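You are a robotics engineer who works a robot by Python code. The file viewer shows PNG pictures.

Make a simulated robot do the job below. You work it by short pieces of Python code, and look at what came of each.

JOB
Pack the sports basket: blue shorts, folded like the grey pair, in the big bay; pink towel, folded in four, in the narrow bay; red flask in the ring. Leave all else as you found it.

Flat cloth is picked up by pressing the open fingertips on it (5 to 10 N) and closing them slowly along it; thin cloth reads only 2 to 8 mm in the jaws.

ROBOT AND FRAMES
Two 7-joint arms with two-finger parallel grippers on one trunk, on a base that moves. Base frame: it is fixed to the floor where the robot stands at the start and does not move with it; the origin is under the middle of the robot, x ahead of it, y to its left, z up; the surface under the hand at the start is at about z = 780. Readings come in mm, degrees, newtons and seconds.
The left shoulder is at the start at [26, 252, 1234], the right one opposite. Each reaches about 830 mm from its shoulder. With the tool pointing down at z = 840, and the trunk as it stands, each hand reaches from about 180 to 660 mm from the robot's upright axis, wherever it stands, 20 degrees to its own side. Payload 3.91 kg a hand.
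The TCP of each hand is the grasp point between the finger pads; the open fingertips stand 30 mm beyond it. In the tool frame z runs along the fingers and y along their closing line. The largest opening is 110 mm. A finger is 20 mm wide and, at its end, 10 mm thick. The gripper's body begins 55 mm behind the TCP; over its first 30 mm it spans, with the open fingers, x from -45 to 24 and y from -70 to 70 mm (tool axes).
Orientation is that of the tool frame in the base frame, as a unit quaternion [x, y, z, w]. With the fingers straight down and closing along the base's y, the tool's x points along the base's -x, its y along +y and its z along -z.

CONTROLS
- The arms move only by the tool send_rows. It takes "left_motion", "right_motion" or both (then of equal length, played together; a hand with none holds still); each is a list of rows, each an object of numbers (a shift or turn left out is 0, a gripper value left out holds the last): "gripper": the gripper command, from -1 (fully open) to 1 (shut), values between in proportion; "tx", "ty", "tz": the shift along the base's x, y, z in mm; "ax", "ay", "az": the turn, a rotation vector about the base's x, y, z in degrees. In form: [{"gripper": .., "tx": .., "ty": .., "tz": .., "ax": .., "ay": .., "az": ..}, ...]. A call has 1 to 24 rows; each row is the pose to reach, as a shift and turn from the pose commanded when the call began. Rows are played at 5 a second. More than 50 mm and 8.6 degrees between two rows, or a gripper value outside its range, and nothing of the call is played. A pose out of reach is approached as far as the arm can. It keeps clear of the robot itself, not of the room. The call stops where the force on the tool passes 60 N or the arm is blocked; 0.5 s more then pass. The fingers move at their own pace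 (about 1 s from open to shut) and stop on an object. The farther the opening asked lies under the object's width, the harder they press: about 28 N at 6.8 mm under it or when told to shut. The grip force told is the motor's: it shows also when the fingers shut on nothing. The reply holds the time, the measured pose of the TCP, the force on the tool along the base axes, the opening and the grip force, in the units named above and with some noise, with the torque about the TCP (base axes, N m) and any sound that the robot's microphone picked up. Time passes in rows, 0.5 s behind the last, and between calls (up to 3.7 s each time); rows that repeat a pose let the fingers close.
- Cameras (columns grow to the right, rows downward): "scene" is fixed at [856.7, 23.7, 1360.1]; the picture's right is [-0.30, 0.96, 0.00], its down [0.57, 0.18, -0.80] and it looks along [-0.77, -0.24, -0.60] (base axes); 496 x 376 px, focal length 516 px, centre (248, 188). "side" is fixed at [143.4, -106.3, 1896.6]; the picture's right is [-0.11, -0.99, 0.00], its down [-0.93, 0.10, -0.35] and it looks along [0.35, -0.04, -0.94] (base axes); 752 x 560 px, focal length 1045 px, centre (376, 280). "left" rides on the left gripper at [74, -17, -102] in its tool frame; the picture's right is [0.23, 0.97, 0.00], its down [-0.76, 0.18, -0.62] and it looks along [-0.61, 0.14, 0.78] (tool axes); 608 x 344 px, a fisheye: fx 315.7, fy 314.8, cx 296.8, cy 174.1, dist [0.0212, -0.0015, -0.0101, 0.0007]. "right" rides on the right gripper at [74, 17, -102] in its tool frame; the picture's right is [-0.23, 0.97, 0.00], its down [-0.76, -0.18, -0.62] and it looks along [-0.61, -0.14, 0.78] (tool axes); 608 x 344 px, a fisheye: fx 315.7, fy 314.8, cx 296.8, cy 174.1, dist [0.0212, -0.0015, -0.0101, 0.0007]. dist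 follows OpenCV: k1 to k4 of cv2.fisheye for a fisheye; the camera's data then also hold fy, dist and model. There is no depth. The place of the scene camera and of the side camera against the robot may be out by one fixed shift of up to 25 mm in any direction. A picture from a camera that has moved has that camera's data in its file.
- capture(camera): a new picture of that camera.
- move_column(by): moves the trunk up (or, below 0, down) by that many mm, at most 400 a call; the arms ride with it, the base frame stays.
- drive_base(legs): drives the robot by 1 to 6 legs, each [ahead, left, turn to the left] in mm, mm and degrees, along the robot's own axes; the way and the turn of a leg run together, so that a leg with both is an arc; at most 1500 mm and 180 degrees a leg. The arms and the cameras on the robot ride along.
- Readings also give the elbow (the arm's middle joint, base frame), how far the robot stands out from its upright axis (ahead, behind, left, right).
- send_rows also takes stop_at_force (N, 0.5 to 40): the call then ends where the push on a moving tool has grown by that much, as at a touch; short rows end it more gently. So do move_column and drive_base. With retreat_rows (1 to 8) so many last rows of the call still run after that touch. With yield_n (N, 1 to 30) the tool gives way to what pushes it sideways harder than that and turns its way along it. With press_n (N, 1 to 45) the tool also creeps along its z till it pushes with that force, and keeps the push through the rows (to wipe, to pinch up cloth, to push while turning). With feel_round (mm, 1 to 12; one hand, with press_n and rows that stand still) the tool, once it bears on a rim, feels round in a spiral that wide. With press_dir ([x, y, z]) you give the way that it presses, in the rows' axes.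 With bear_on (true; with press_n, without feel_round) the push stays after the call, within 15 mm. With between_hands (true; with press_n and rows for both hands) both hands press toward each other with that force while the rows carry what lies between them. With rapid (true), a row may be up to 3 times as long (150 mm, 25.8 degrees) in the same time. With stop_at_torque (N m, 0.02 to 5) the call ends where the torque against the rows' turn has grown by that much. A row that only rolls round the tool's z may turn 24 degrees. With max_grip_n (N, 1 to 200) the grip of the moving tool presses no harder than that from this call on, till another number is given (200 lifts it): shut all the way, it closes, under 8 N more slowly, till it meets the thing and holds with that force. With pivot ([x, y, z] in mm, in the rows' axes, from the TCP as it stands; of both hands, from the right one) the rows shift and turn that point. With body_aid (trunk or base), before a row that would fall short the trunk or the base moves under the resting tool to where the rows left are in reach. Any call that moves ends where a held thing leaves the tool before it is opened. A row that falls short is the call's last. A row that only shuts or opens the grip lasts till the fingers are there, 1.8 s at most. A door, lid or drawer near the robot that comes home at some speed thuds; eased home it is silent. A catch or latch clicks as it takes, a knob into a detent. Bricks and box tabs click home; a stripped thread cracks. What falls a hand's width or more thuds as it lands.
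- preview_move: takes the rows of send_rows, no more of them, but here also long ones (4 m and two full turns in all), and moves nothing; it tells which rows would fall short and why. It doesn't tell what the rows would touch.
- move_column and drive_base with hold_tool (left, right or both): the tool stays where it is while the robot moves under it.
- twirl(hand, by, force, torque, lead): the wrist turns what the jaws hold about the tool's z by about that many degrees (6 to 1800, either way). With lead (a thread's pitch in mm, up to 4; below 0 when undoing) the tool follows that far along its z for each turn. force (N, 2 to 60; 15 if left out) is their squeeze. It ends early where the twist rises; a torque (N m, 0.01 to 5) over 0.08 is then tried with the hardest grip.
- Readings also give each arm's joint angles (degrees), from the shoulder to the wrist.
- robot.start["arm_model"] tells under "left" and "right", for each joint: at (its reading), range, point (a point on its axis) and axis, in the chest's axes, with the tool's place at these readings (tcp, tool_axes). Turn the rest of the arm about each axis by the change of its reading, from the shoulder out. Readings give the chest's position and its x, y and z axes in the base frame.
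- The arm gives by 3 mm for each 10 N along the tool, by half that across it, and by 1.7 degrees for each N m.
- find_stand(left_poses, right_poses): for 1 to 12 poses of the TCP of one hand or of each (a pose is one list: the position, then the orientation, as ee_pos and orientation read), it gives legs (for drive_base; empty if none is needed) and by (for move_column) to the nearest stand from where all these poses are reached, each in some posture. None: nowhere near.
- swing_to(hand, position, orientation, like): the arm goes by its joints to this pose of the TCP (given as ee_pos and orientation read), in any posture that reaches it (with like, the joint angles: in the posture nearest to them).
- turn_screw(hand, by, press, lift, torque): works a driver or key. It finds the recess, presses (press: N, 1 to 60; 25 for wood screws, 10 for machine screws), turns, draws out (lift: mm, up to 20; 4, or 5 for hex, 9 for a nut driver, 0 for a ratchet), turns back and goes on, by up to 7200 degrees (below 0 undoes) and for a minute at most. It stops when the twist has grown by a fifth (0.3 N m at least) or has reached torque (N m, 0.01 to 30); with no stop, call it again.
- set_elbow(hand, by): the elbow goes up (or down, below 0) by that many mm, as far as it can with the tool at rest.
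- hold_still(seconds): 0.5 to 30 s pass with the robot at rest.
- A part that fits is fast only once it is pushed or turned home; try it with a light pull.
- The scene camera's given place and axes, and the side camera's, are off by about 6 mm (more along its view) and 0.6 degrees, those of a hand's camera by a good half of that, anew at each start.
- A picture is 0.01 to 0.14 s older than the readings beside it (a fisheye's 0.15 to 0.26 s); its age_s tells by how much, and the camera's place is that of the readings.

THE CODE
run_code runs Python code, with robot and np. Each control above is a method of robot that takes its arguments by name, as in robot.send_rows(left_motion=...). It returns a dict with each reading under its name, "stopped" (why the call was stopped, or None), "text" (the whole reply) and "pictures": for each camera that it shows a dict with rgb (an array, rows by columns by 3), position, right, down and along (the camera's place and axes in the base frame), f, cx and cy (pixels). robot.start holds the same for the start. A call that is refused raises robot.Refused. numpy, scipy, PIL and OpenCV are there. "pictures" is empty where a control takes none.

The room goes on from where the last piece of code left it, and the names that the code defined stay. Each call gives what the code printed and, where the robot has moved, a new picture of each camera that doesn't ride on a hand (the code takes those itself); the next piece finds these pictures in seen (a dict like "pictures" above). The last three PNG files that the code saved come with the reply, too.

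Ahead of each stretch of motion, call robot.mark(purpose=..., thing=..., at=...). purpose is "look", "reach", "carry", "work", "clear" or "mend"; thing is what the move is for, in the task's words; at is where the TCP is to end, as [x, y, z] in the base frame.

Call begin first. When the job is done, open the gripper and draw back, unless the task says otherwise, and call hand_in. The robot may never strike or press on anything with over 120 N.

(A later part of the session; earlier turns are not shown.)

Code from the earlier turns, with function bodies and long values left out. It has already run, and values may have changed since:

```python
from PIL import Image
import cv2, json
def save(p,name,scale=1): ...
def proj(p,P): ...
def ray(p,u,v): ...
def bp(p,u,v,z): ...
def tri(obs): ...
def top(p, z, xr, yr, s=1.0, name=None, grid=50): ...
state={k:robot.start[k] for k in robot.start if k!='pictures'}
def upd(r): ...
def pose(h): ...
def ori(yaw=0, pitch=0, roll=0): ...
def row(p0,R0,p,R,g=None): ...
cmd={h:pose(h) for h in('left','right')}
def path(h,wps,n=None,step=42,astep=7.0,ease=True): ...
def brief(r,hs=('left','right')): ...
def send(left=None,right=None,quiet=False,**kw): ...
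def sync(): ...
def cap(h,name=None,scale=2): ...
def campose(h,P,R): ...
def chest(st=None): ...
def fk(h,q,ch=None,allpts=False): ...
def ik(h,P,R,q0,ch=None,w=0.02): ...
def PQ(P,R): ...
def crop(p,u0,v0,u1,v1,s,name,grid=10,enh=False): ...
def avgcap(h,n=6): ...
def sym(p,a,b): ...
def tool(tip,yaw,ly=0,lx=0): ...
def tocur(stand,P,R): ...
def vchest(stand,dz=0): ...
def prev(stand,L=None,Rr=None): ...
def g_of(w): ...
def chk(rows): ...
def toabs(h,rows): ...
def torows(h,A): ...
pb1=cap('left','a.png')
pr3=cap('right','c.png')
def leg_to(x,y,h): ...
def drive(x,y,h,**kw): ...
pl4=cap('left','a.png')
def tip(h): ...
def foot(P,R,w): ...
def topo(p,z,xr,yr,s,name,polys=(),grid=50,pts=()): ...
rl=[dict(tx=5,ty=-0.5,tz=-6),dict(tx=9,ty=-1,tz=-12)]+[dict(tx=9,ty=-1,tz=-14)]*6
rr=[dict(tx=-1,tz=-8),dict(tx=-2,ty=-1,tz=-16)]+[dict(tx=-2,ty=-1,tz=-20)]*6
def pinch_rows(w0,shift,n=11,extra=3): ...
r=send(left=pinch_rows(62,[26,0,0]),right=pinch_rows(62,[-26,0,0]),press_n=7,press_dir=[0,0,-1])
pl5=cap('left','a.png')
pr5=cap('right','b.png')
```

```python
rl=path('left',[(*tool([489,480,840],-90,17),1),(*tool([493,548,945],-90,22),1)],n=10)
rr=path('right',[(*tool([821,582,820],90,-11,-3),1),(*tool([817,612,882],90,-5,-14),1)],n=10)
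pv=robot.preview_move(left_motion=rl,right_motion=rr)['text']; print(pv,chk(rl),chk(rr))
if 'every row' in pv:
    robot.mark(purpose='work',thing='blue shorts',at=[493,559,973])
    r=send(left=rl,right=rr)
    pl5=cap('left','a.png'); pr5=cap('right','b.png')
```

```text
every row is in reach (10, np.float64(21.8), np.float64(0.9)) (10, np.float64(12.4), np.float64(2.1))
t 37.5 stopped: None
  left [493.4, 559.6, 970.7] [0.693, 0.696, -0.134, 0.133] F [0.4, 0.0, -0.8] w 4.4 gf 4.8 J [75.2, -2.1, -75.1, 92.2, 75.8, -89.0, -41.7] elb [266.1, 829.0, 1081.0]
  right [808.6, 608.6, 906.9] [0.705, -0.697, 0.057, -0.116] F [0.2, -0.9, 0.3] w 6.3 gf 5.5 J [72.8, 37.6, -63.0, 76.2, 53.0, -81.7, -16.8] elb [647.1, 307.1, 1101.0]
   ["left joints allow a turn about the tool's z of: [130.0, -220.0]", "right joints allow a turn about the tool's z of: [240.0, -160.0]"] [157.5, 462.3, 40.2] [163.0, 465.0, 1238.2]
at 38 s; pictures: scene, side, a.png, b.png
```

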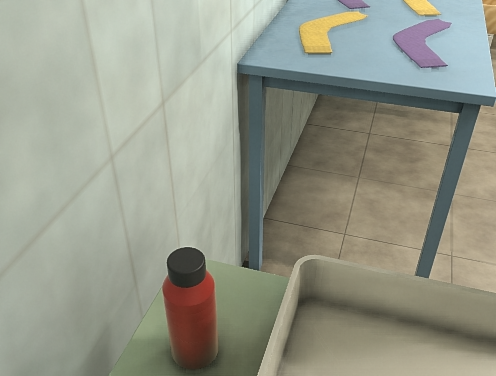

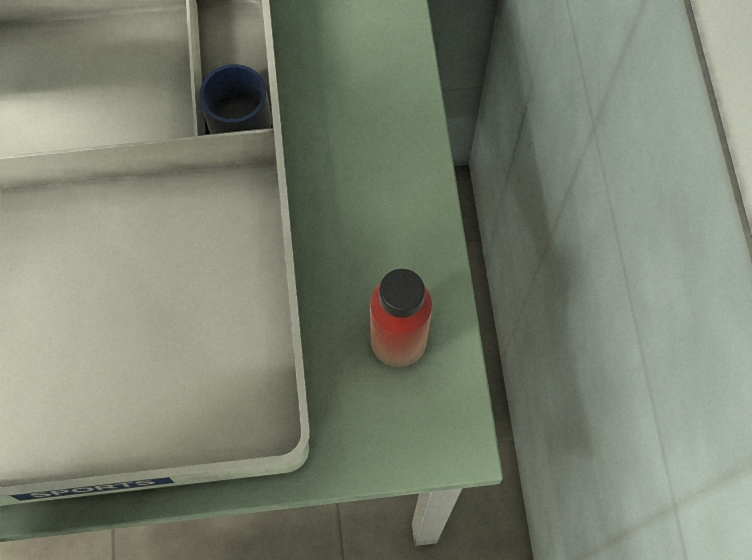

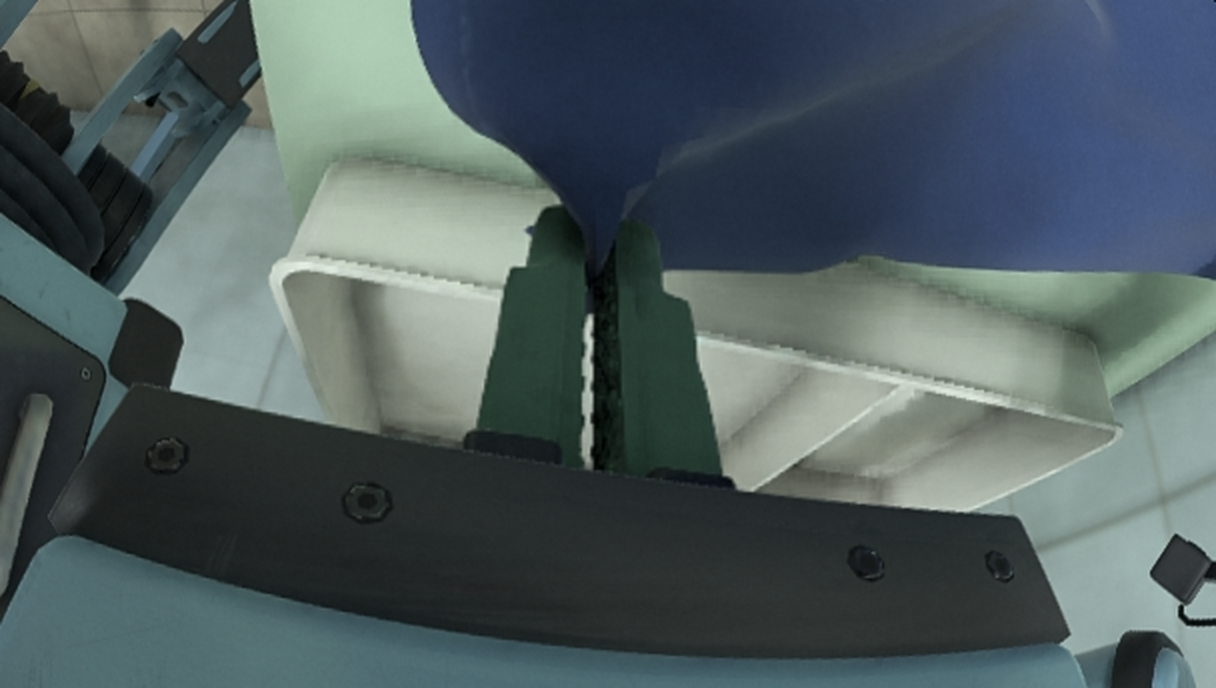

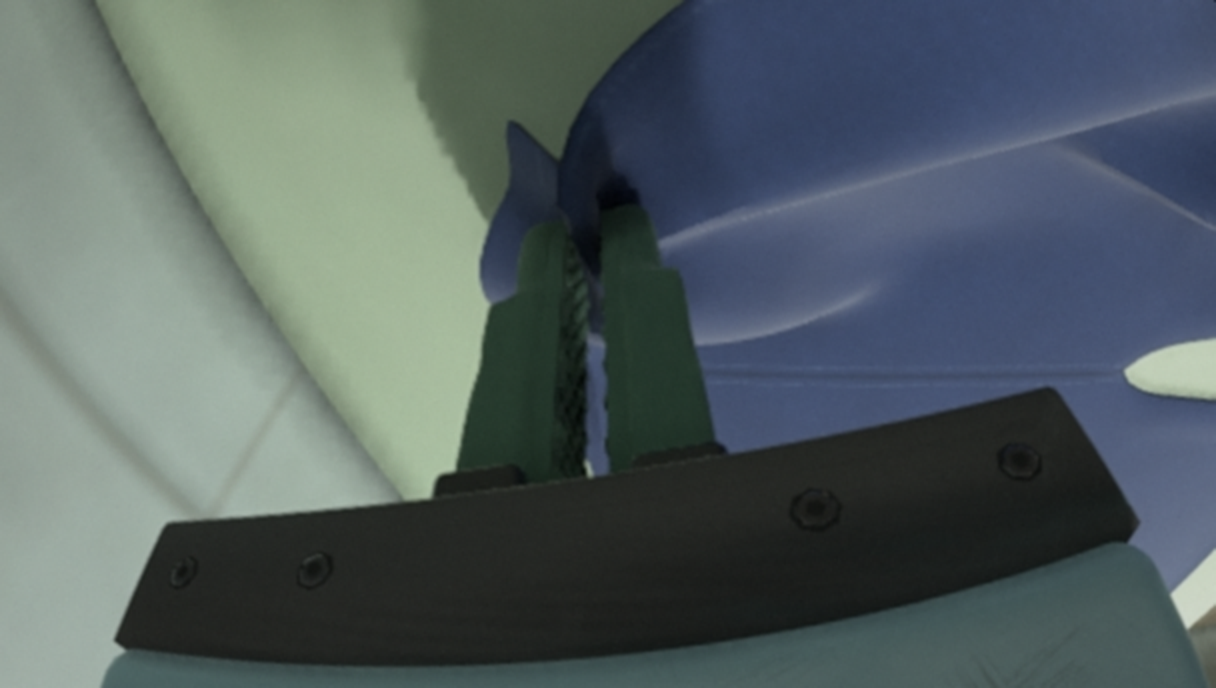

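```python
robot.mark(purpose='work',thing='blue shorts',at=[493,655,971])
r=drive(157,558,40.2,hold_tool='right')
print(tip('left'),tip('right'))
if not r['stopped']:
    bx,by,bh=state['robot x, y, heading']
    robot.mark(purpose='work',thing='blue shorts',at=[493,920,971])
    r=drive(bx,by+263,bh)
    print(tip('left'),tip('right'))
pl5=cap('left','a.png'); pr5=cap('right','b.png')
```

```text
leg [61.4 73.4  0. ]
t 40.2 stopped: None
  left [494.0, 655.3, 970.3] [0.693, 0.696, -0.134, 0.133] F [0.4, -0.2, -0.5] w 4.4 gf 5.5 J [75.2, -2.1, -75.2, 92.1, 75.8, -88.9, -41.8] elb [267.0, 924.9, 1081.1]
  right [810.5, 608.3, 906.3] [0.704, -0.698, 0.057, -0.116] F [0.3, -0.7, 0.4] w 6.3 gf 5.2 J [67.2, 53.4, -61.8, 90.3, 57.0, -78.9, -16.8] elb [645.0, 309.0, 1113.9]
   [] [155.2, 558.2, 40.3] [163.8, 560.8, 1238.3]
[493.98236547 644.17746798 942.43803721] [817.76921288 610.81387409 877.30277632]
leg [170.1 200.6   0. ]
t 43.1 stopped: None
  left [492.8, 916.7, 970.4] [0.694, 0.695, -0.134, 0.133] F [0.3, -0.3, -0.3] w 4.4 gf 5.2 J [75.2, -2.1, -75.2, 92.1, 75.8, -88.9, -41.8] elb [265.9, 1187.1, 1080.9]
  right [809.0, 869.7, 906.7] [0.704, -0.699, 0.057, -0.116] F [0.2, -0.9, 0.3] w 6.3 gf 4.7 J [67.2, 53.4, -61.8, 90.3, 57.0, -78.9, -16.8] elb [642.9, 571.0, 1114.0]
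   [] [156.9, 818.6, 40.0] [162.3, 822.9, 1238.2]
[492.7663503  905.57748349 942.53804576] [816.26602073 872.20694859 877.70137673]
at 44 s; pictures: scene, side, a.png, b.png
```

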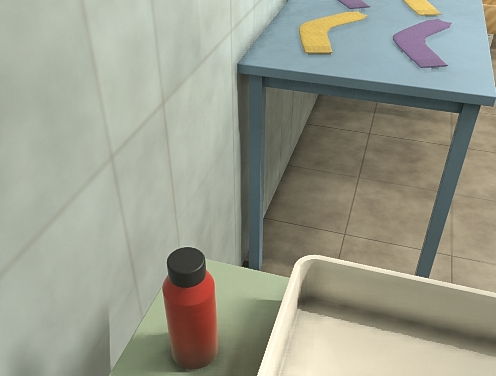

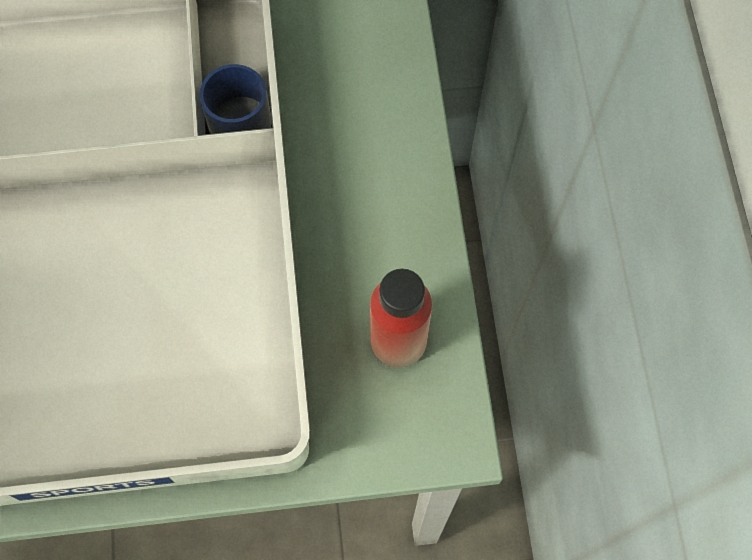

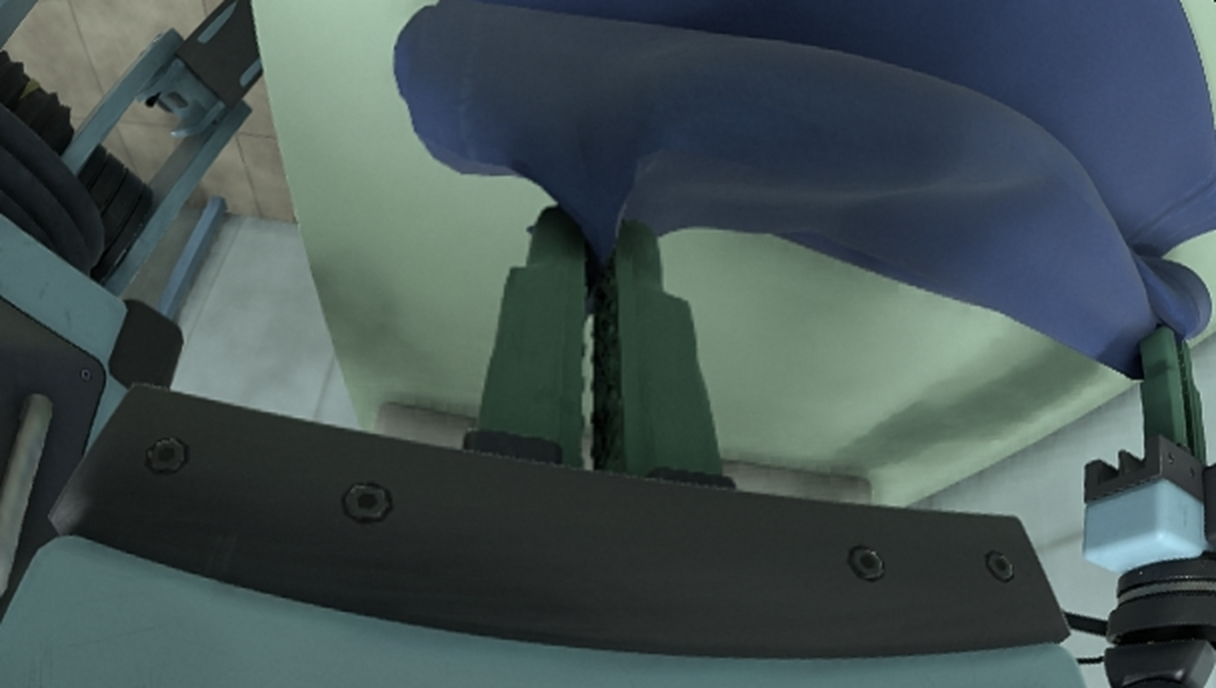

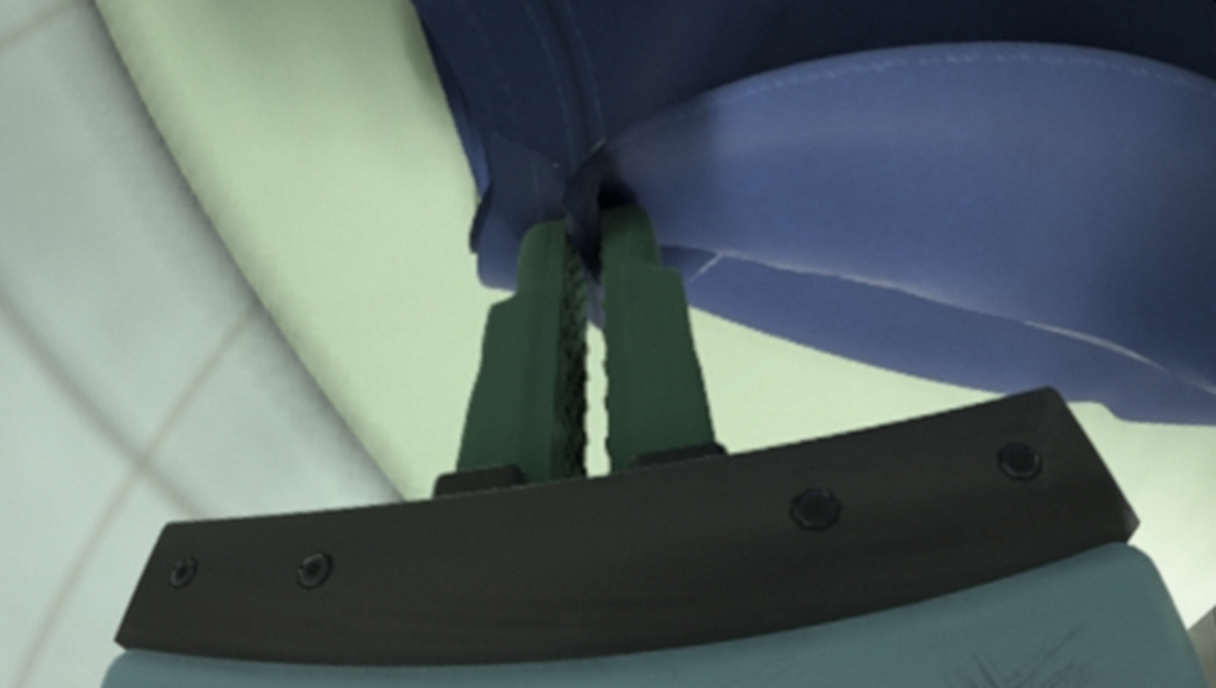

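```python
st=tuple(state['robot x, y, heading'])
for ly,lx in[(30,-22),(38,-28),(45,-30),(50,-35),(40,-20)]:
    Rp=tool([820,925,808],90,ly,lx)
    rr=path('right',[(*Rp,1)],n=12); rl=path('left',[(*tool([490,985,880],-90,38),1),(*tool([487,1040,806],-90,50),1)],n=12)
    print(ly,lx,ik('right',*Rp,state['right_joint angles']),robot.preview_move(left_motion=rl,right_motion=rr)['text'],chk(rl),chk(rr))
topo(pr5,788,(550,1000),(750,1150),2,'a.png')
```

```text
30 -22 (array([ 76.3,  16.7, -79.1,  42.3,  40.1, -94.1, -13.9]), 0.0, 0.0) every row is in reach (12, np.float64(20.1), np.float64(2.9)) (12, np.float64(9.8), np.float64(3.4))
38 -28 (array([ 77. ,   6.1, -83. ,  24.4,  35.8, -93.1, -13.3]), 0.0, 0.0) every row is in reach (12, np.float64(20.1), np.float64(2.9)) (12, np.float64(10.2), np.float64(4.3))
45 -30 (array([ 77. ,  -1.3, -84.2,  10.8,  33.3, -91.4, -14.8]), 11.2, 2.3) right hand would fall short: row 11, 12 (row 11: the arm is stretched; short by 7.0 mm and 2.0 degrees; the last pose is in reach with the trunk moved by -100.0 mm; with body_aid the robot looks for a place from which the rows are in reach) (12, np.float64(20.1), np.float64(2.9)) (12, np.float64(10.6), np.float64(5.0))
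50 -35 (array([ 76. ,  -2.2, -86.2,  10.8,  30.7, -93.6,  -9.9]), 20.1, 4.2) right hand would fall short: row 11, 12 (row 11: the arm is stretched; short by 13.0 mm and 6.0 degrees; the last pose is in reach with the trunk moved by -100.0 mm; with body_aid the robot looks for a place from which the rows are in reach) (12, np.float64(20.1), np.float64(2.9)) (12, np.float64(10.9), np.float64(5.6))
40 -20 (array([ 78.8,   0.7, -80.6,  10.9,  38.6, -90.2, -24.3]), 7.3, 1.5) right hand would fall short: row 11, 12 (row 11: the arm is stretched; short by 4.0 mm and 1.0 degrees; the last pose is in reach with the trunk moved by -100.0 mm; with body_aid the robot looks for a place from which the rows are in reach) (12, np.float64(20.1), np.float64(2.9)) (12, np.float64(10.2), np.float64(4.3))
at 44 s; pictures: scene, side, a.png
```

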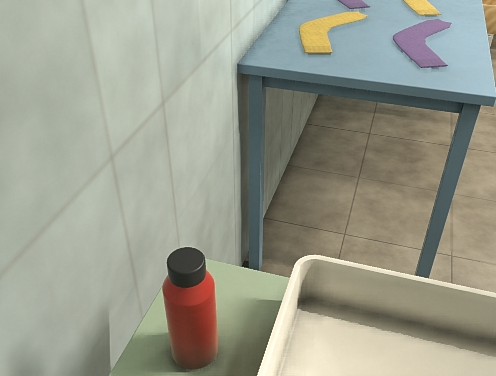

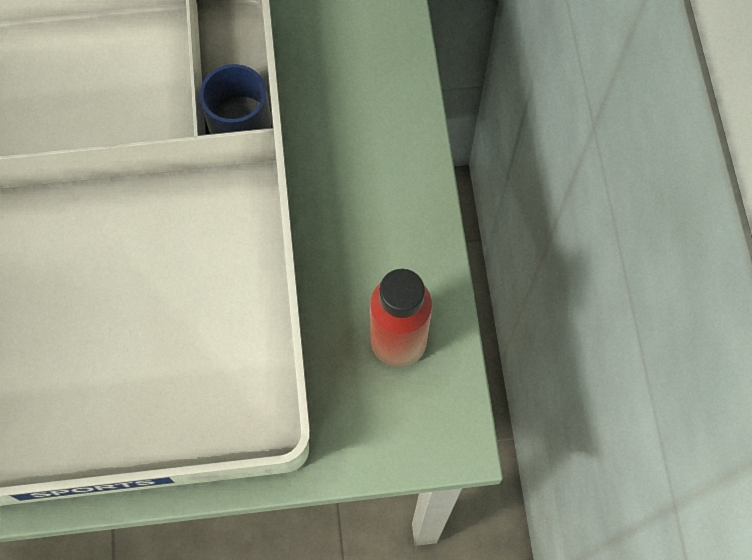

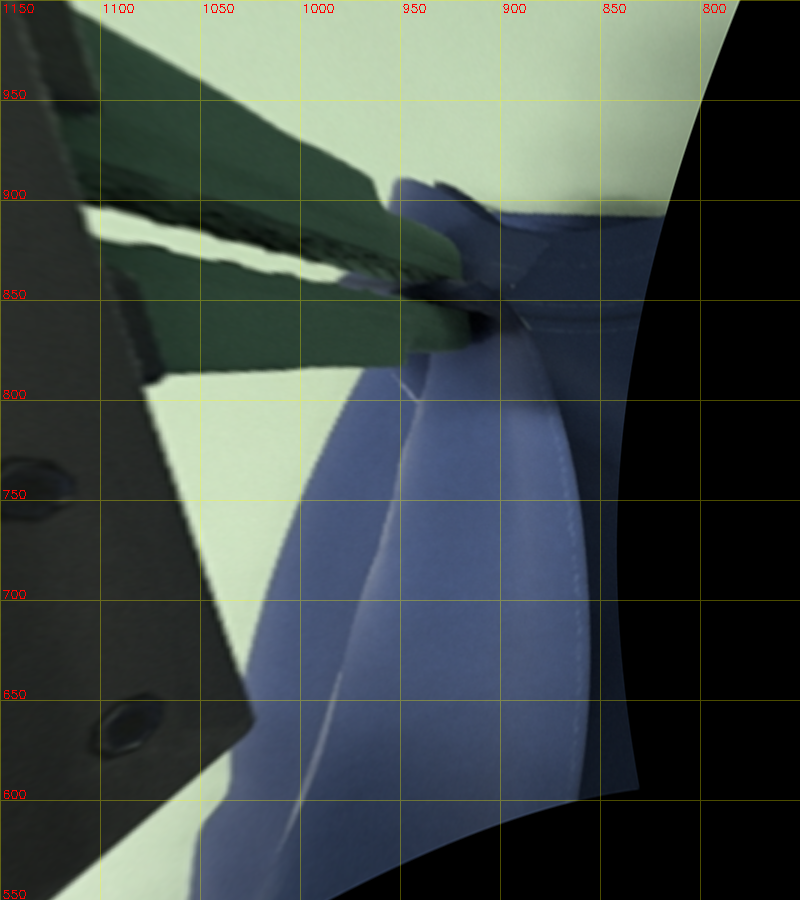

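```python
rr=path('right',[(*tool([820,922,813],90,36,-25),1)],n=12); rl=path('left',[(*tool([490,985,880],-90,38),1),(*tool([487,1036,810],-90,50),1)],n=12)
robot.mark(purpose='work',thing='blue shorts',at=[487,1059,829])
r=send(left=rl,right=rr); print(tip('left'),tip('right'))
pl5=cap('left','a.png'); pr5=cap('right','b.png')
```

```text
t 46.7 stopped: None
  left [486.9, 1059.7, 829.4] [0.641, 0.64, -0.3, 0.299] F [1.1, -1.0, 0.2] w 4.8 gf 5.8 J [59.4, 9.6, -63.0, 62.6, 94.5, -81.8, -92.3] elb [184.2, 1211.0, 1010.0]
  right [809.4, 941.0, 834.8] [-0.61, 0.702, -0.36, -0.069] F [1.0, -3.0, 0.7] w 6.3 gf 4.9 J [76.6, 10.9, -79.4, 32.9, 35.6, -95.9, -14.5] elb [589.0, 811.0, 1085.8]
   ["left joints allow a turn about the tool's z of: [80.0, -260.0]", "right joints allow a turn about the tool's z of: [190.0, -160.0]"] [156.9, 819.1, 40.0] [162.1, 824.4, 1238.2]
[ 486.84359334 1036.67774337  810.16533031] [819.6772738  923.29838932 812.86758968]
at 48 s; pictures: scene, side, a.png, b.png
```

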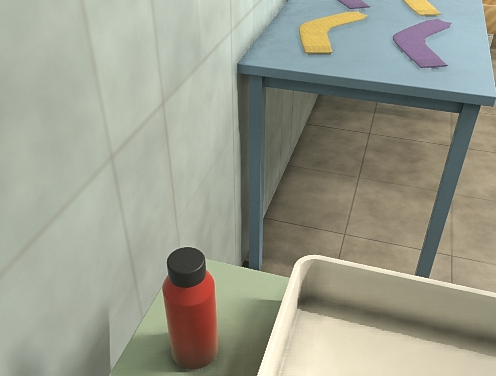

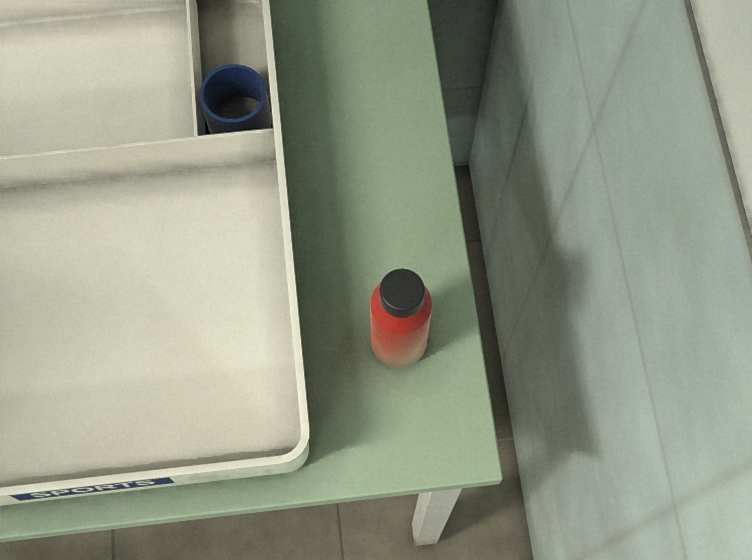

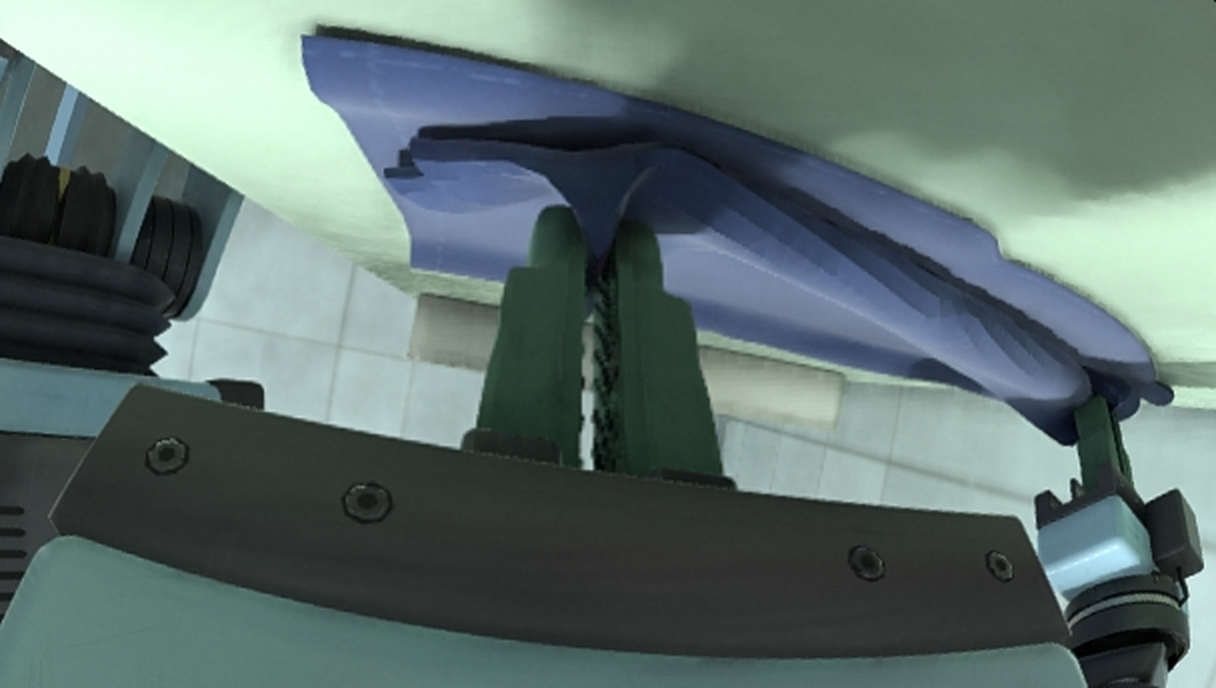

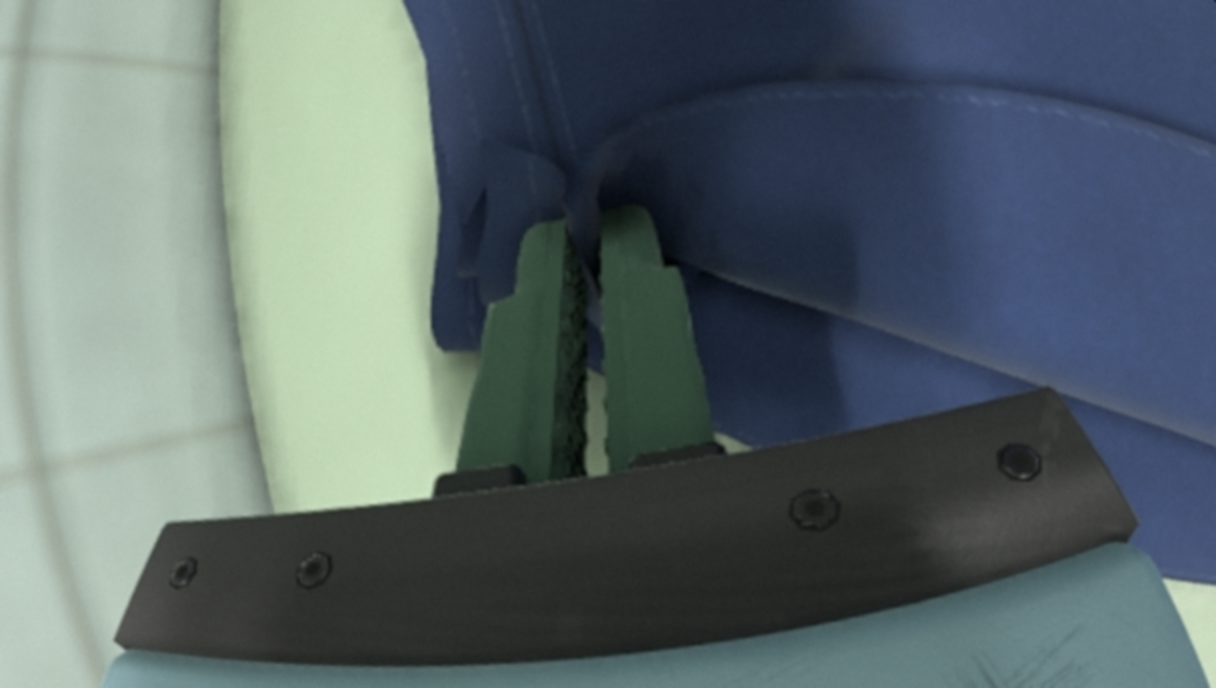

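```python
def release(h,w,sgn,n=5):
    p0,R0=cmd[h]; ax=R0.apply([0,1,0]); ax=ax if ax@np.array(sgn,float)>0 else -ax
    return [(p0+ax*(w/2-3)*i/n,R0,g_of(6+(w-6)*i/n)) for i in range(1,n+1)]
def path_from(h,start,wps,**kw):
    sv=cmd[h]; cmd[h]=(start[0],start[1]); A=toabs(h,path(h,wps,**kw)); cmd[h]=sv; return A
AL=release('left',62,[-1,0,0]); AR=release('right',56,[1,0,0])
AL+=path_from('left',AL[-1],[(*tool([460,1075,840],-90,48),g_of(62)),(*tool([500,1040,1010],-90,5),g_of(62))],n=12)
AR+=path_from('right',AR[-1],[(*tool([835,935,860],90,28,-25),g_of(62)),(*tool([760,800,1000],90,8,-10),g_of(62))],n=12)
rl=torows('left',AL); rr=torows('right',AR)
pv=robot.preview_move(left_motion=rl,right_motion=rr)['text']; print(pv,chk(rl),chk(rr))
if 'every row' in pv:
    robot.mark(purpose='clear',thing='blue shorts',at=[500,1043,1040])
    r=send(left=rl,right=rr)
    pl6=cap('left','a.png'); pr6=cap('right','b.png')
    topo(pl6,792,(350,950),(680,1130),1.6,'c.png')
```

```text
every row is in reach (17, np.float64(29.7), np.float64(4.9)) (17, np.float64(33.1), np.float64(3.8))
t 57.2 stopped: None
  left [500.3, 1043.2, 1040.8] [0.706, 0.706, -0.033, 0.031] F [-0.1, -0.1, -0.1] w 62.2 gf 0.0 J [89.6, 5.5, -74.0, 92.3, 79.9, -101.2, -46.4] elb [261.1, 1242.0, 1159.1]
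  right [754.6, 806.0, 1029.2] [-0.699, 0.706, -0.111, 0.013] F [0.4, -1.1, 0.3] w 61.4 gf 0.1 J [77.8, 62.4, -60.5, 107.8, 69.1, -105.5, -10.1] elb [649.0, 535.0, 1168.8]
   ["left joints allow a turn about the tool's z of: [120.0, -220.0]", "right joints allow a turn about the tool's z of: [180.0, -160.0]"] [156.9, 819.1, 40.0] [162.1, 824.4, 1238.2]
at 57 s; pictures: scene, side, a.png, b.png, c.png
```

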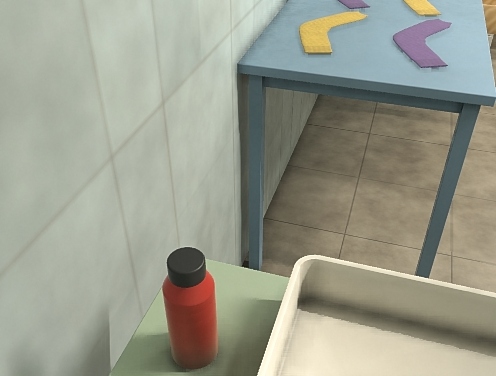

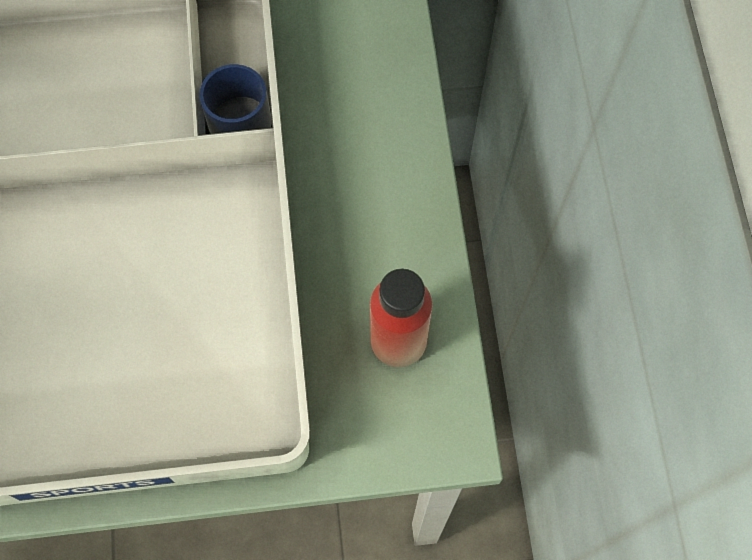

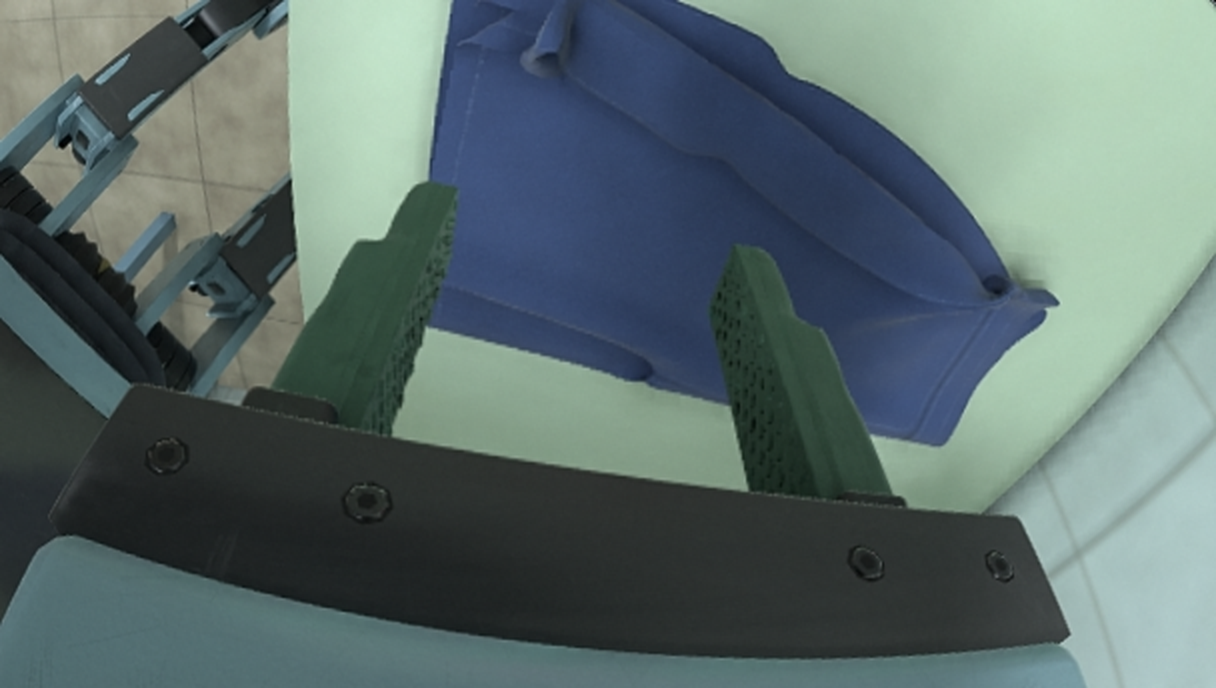

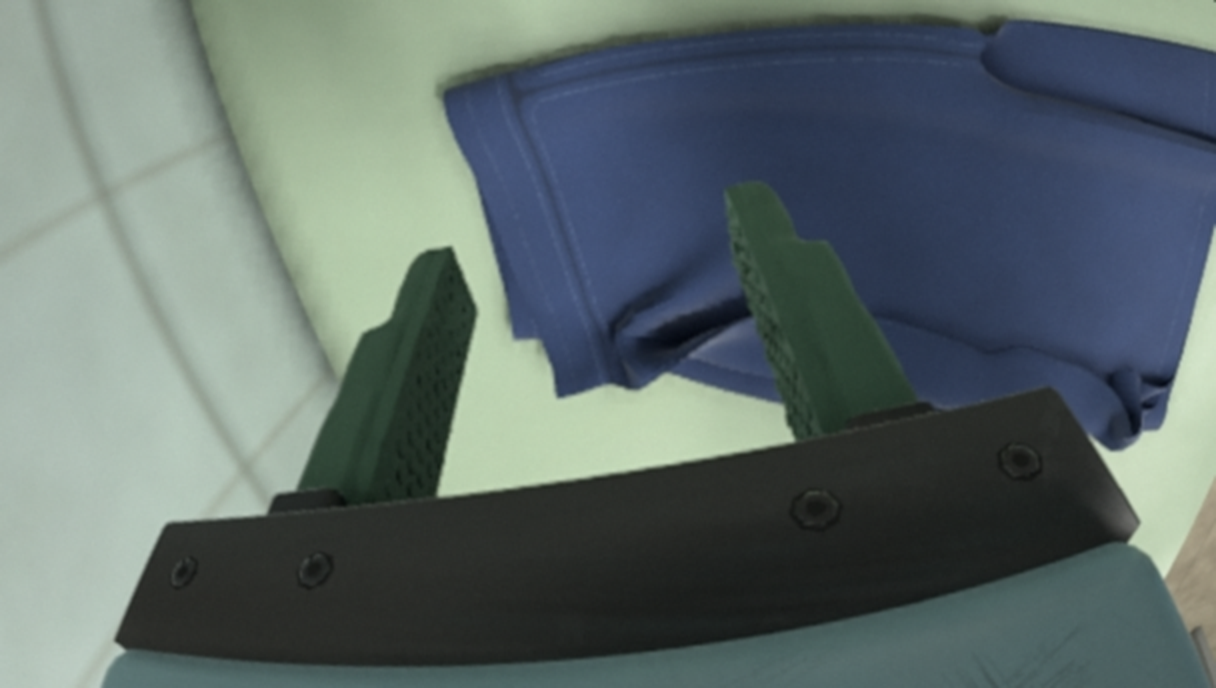

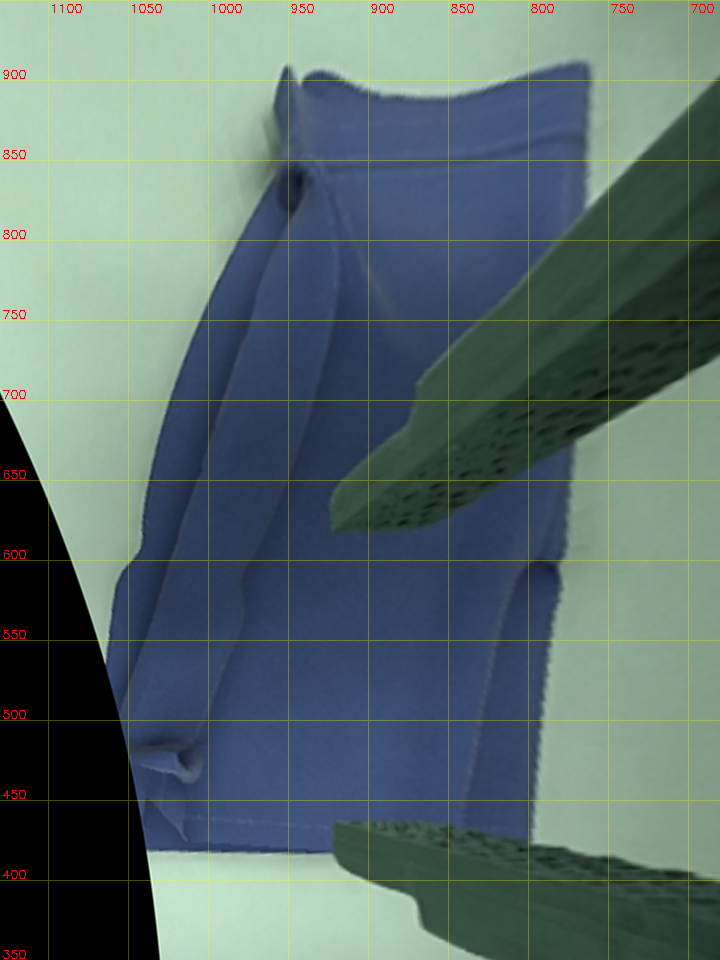

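```python
pl6=avgcap('left'); pr6=avgcap('right')
def gam(p,g=0.6):
    q=dict(p); q['rgb']=(255*(np.asarray(p['rgb'])/255.)**g).astype(np.uint8); return q
def enh(p,lo=25,hi=150):
    q=dict(p); q['rgb']=np.clip((np.asarray(p['rgb']).astype(float)-lo)/(hi-lo)*255,0,255).astype(np.uint8); return q
crop(enh(pl6),200,0,540,230,4,'a.png',grid=10)
crop(enh(pr6),210,0,608,235,3,'b.png',grid=10)
topo(enh(pr6),795,(350,950),(680,1130),1.6,'c.png')
```

```text
at 57 s; pictures: a.png, b.png, c.png
```

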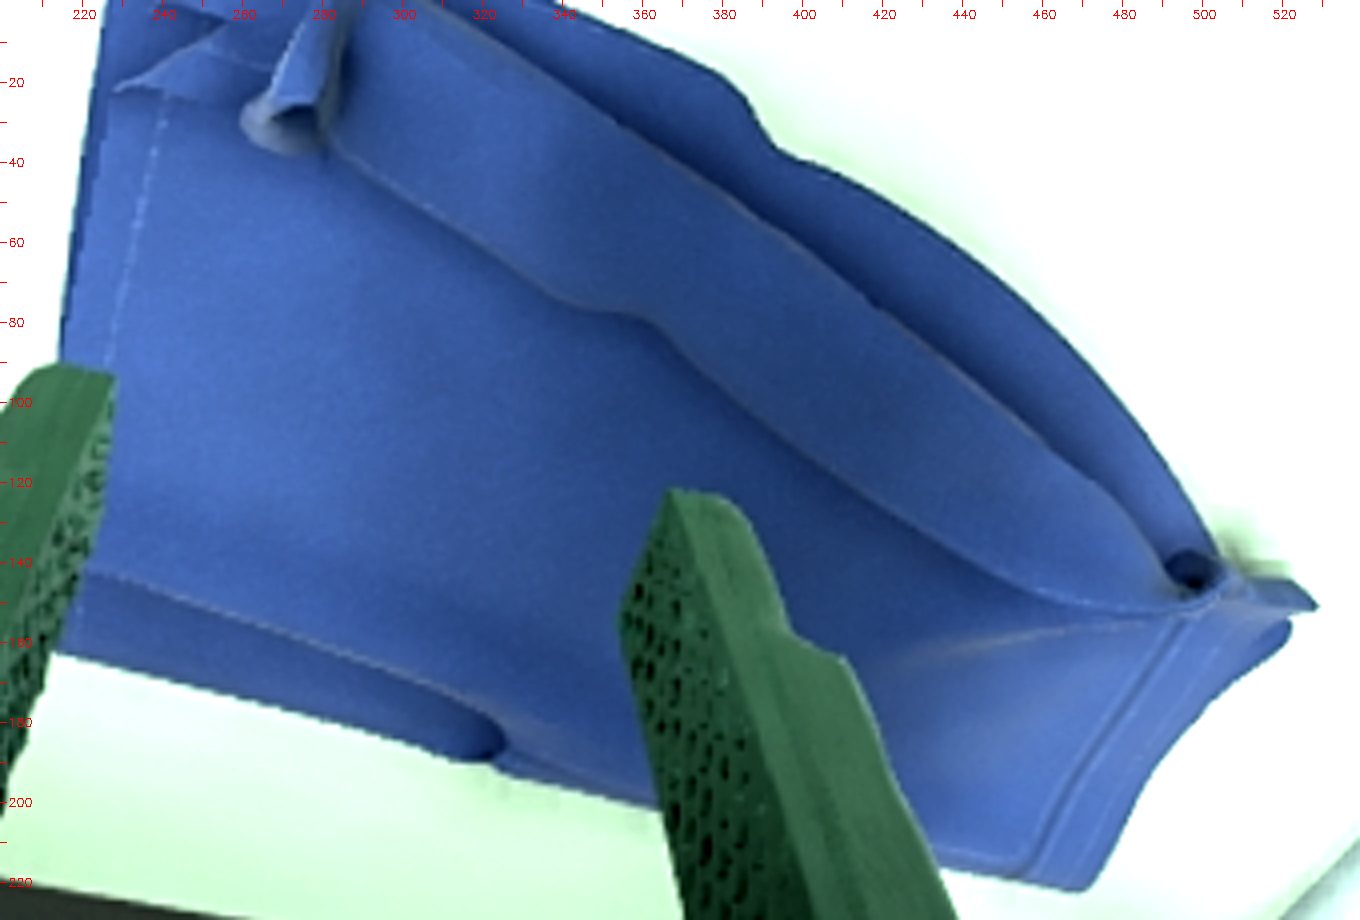

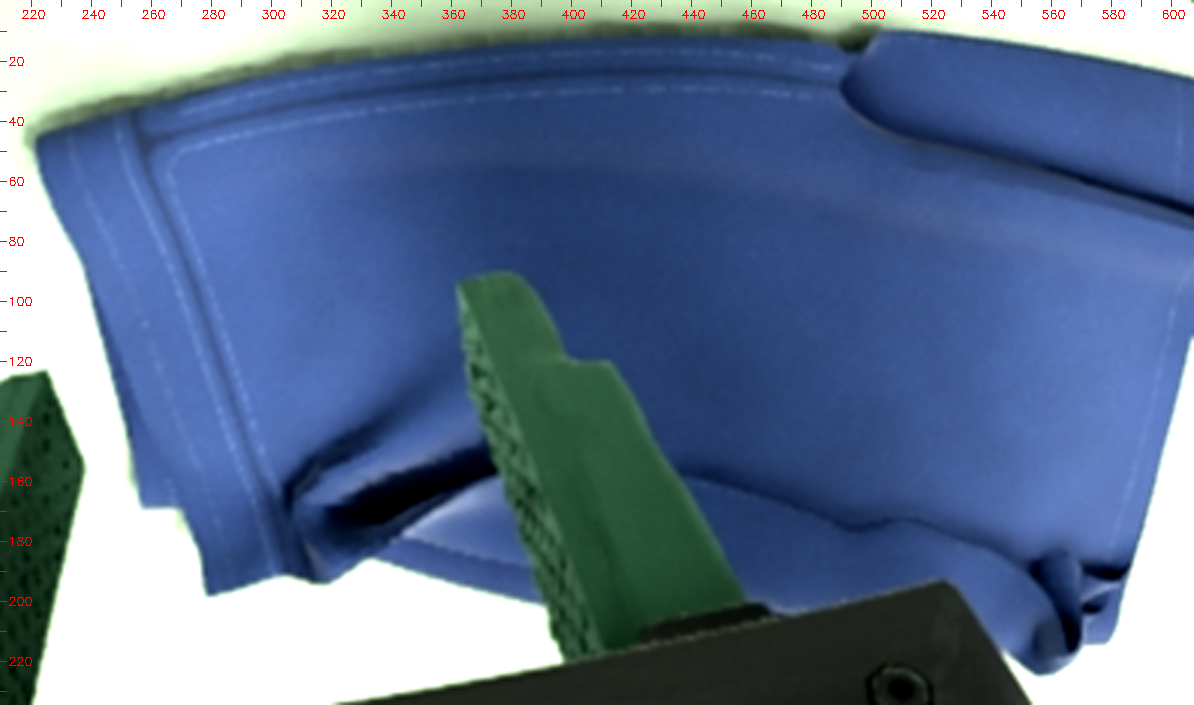

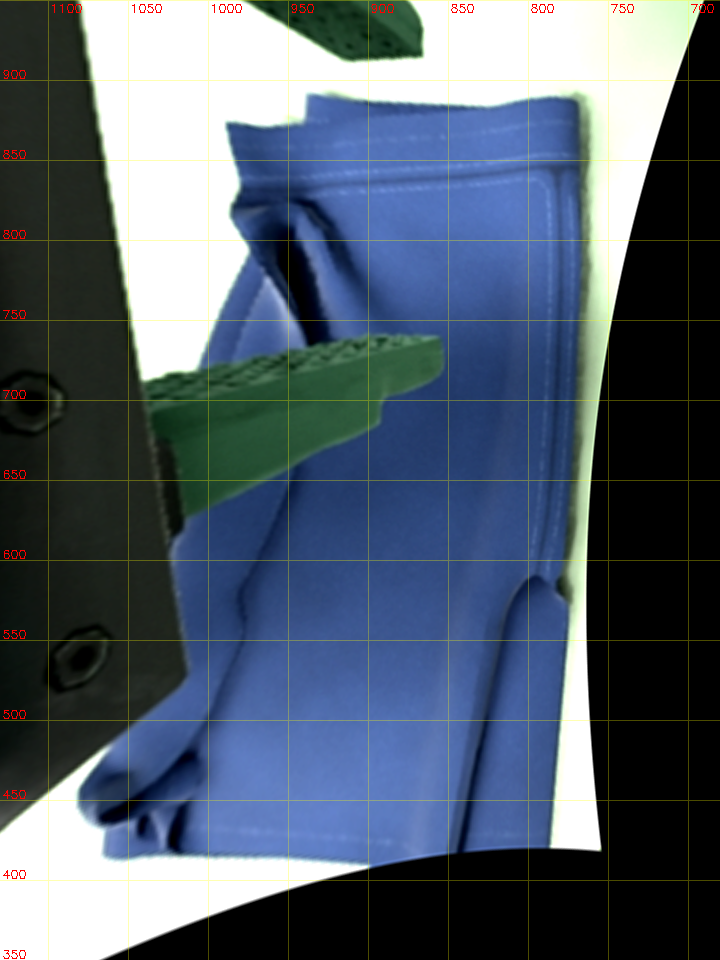

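```python
robot.mark(purpose='mend',thing='blue shorts',at=[680,1030,930])
r=drive(212,905,0)
Lp=tool([675,1050,900],-90,8); Rp=tool([675,790,900],90,-8)
rl=path('left',[(*Lp,g_of(0))],n=10); rr=path('right',[(*Rp,g_of(100))],n=10)
pv=robot.preview_move(left_motion=rl,right_motion=rr)['text']; print(pv,chk(rl),chk(rr))
if 'every row' in pv:
    r=send(left=rl,right=rr)
    pl7=avgcap('left',3); pr7=avgcap('right',3)
    save(pl7,'a.png',2)
    topo(enh(pl7,20,200),788,(450,900),(750,1130),2,'b.png'); topo(enh(pr7,20,200),795,(400,950),(720,1130),1.6,'c.png')
```

```text
leg [ 82.8  63.1 -40. ]
t 59.6 stopped: None
  left [617.7, 857.2, 1040.8] [0.905, 0.423, -0.041, 0.018] F [-0.3, -0.2, 0.0] w 62.2 gf 0.0 J [89.6, 5.5, -74.1, 92.2, 79.9, -101.1, -46.5] elb [561.9, 1163.0, 1159.1]
  right [659.9, 511.0, 1029.3] [-0.415, 0.903, -0.108, -0.024] F [-0.4, -0.9, 0.2] w 61.4 gf 0.1 J [77.8, 62.5, -60.4, 107.9, 69.1, -105.5, -10.1] elb [405.0, 371.8, 1169.0]
   [] [209.8, 906.9, 0.3] [217.7, 906.0, 1238.2]
every row is in reach (10, np.float64(27.4), np.float64(4.7)) (10, np.float64(34.4), np.float64(5.3))
t 62.0 stopped: None
  left [676.3, 1054.3, 929.8] [0.707, 0.704, -0.048, 0.049] F [-0.3, -0.6, -0.3] w 0.0 gf 21.5 J [74.5, 35.1, -70.2, 99.2, 70.9, -88.6, -31.5] elb [492.2, 1327.9, 1101.1]
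  right [675.9, 786.4, 930.0] [0.707, -0.704, -0.047, -0.047] F [0.1, 0.9, -0.2] w 99.5 gf 0.0 J [72.7, 31.0, -67.9, 98.3, 68.1, -91.4, -29.3] elb [502.2, 508.2, 1088.0]
   ["left joints allow a turn about the tool's z of: [140.0, -220.0]", "right joints allow a turn about the tool's z of: [220.0, -140.0]"] [209.9, 907.0, 0.3] [218.5, 906.2, 1238.3]
at 62 s; pictures: scene, side, a.png, b.png, c.png
```

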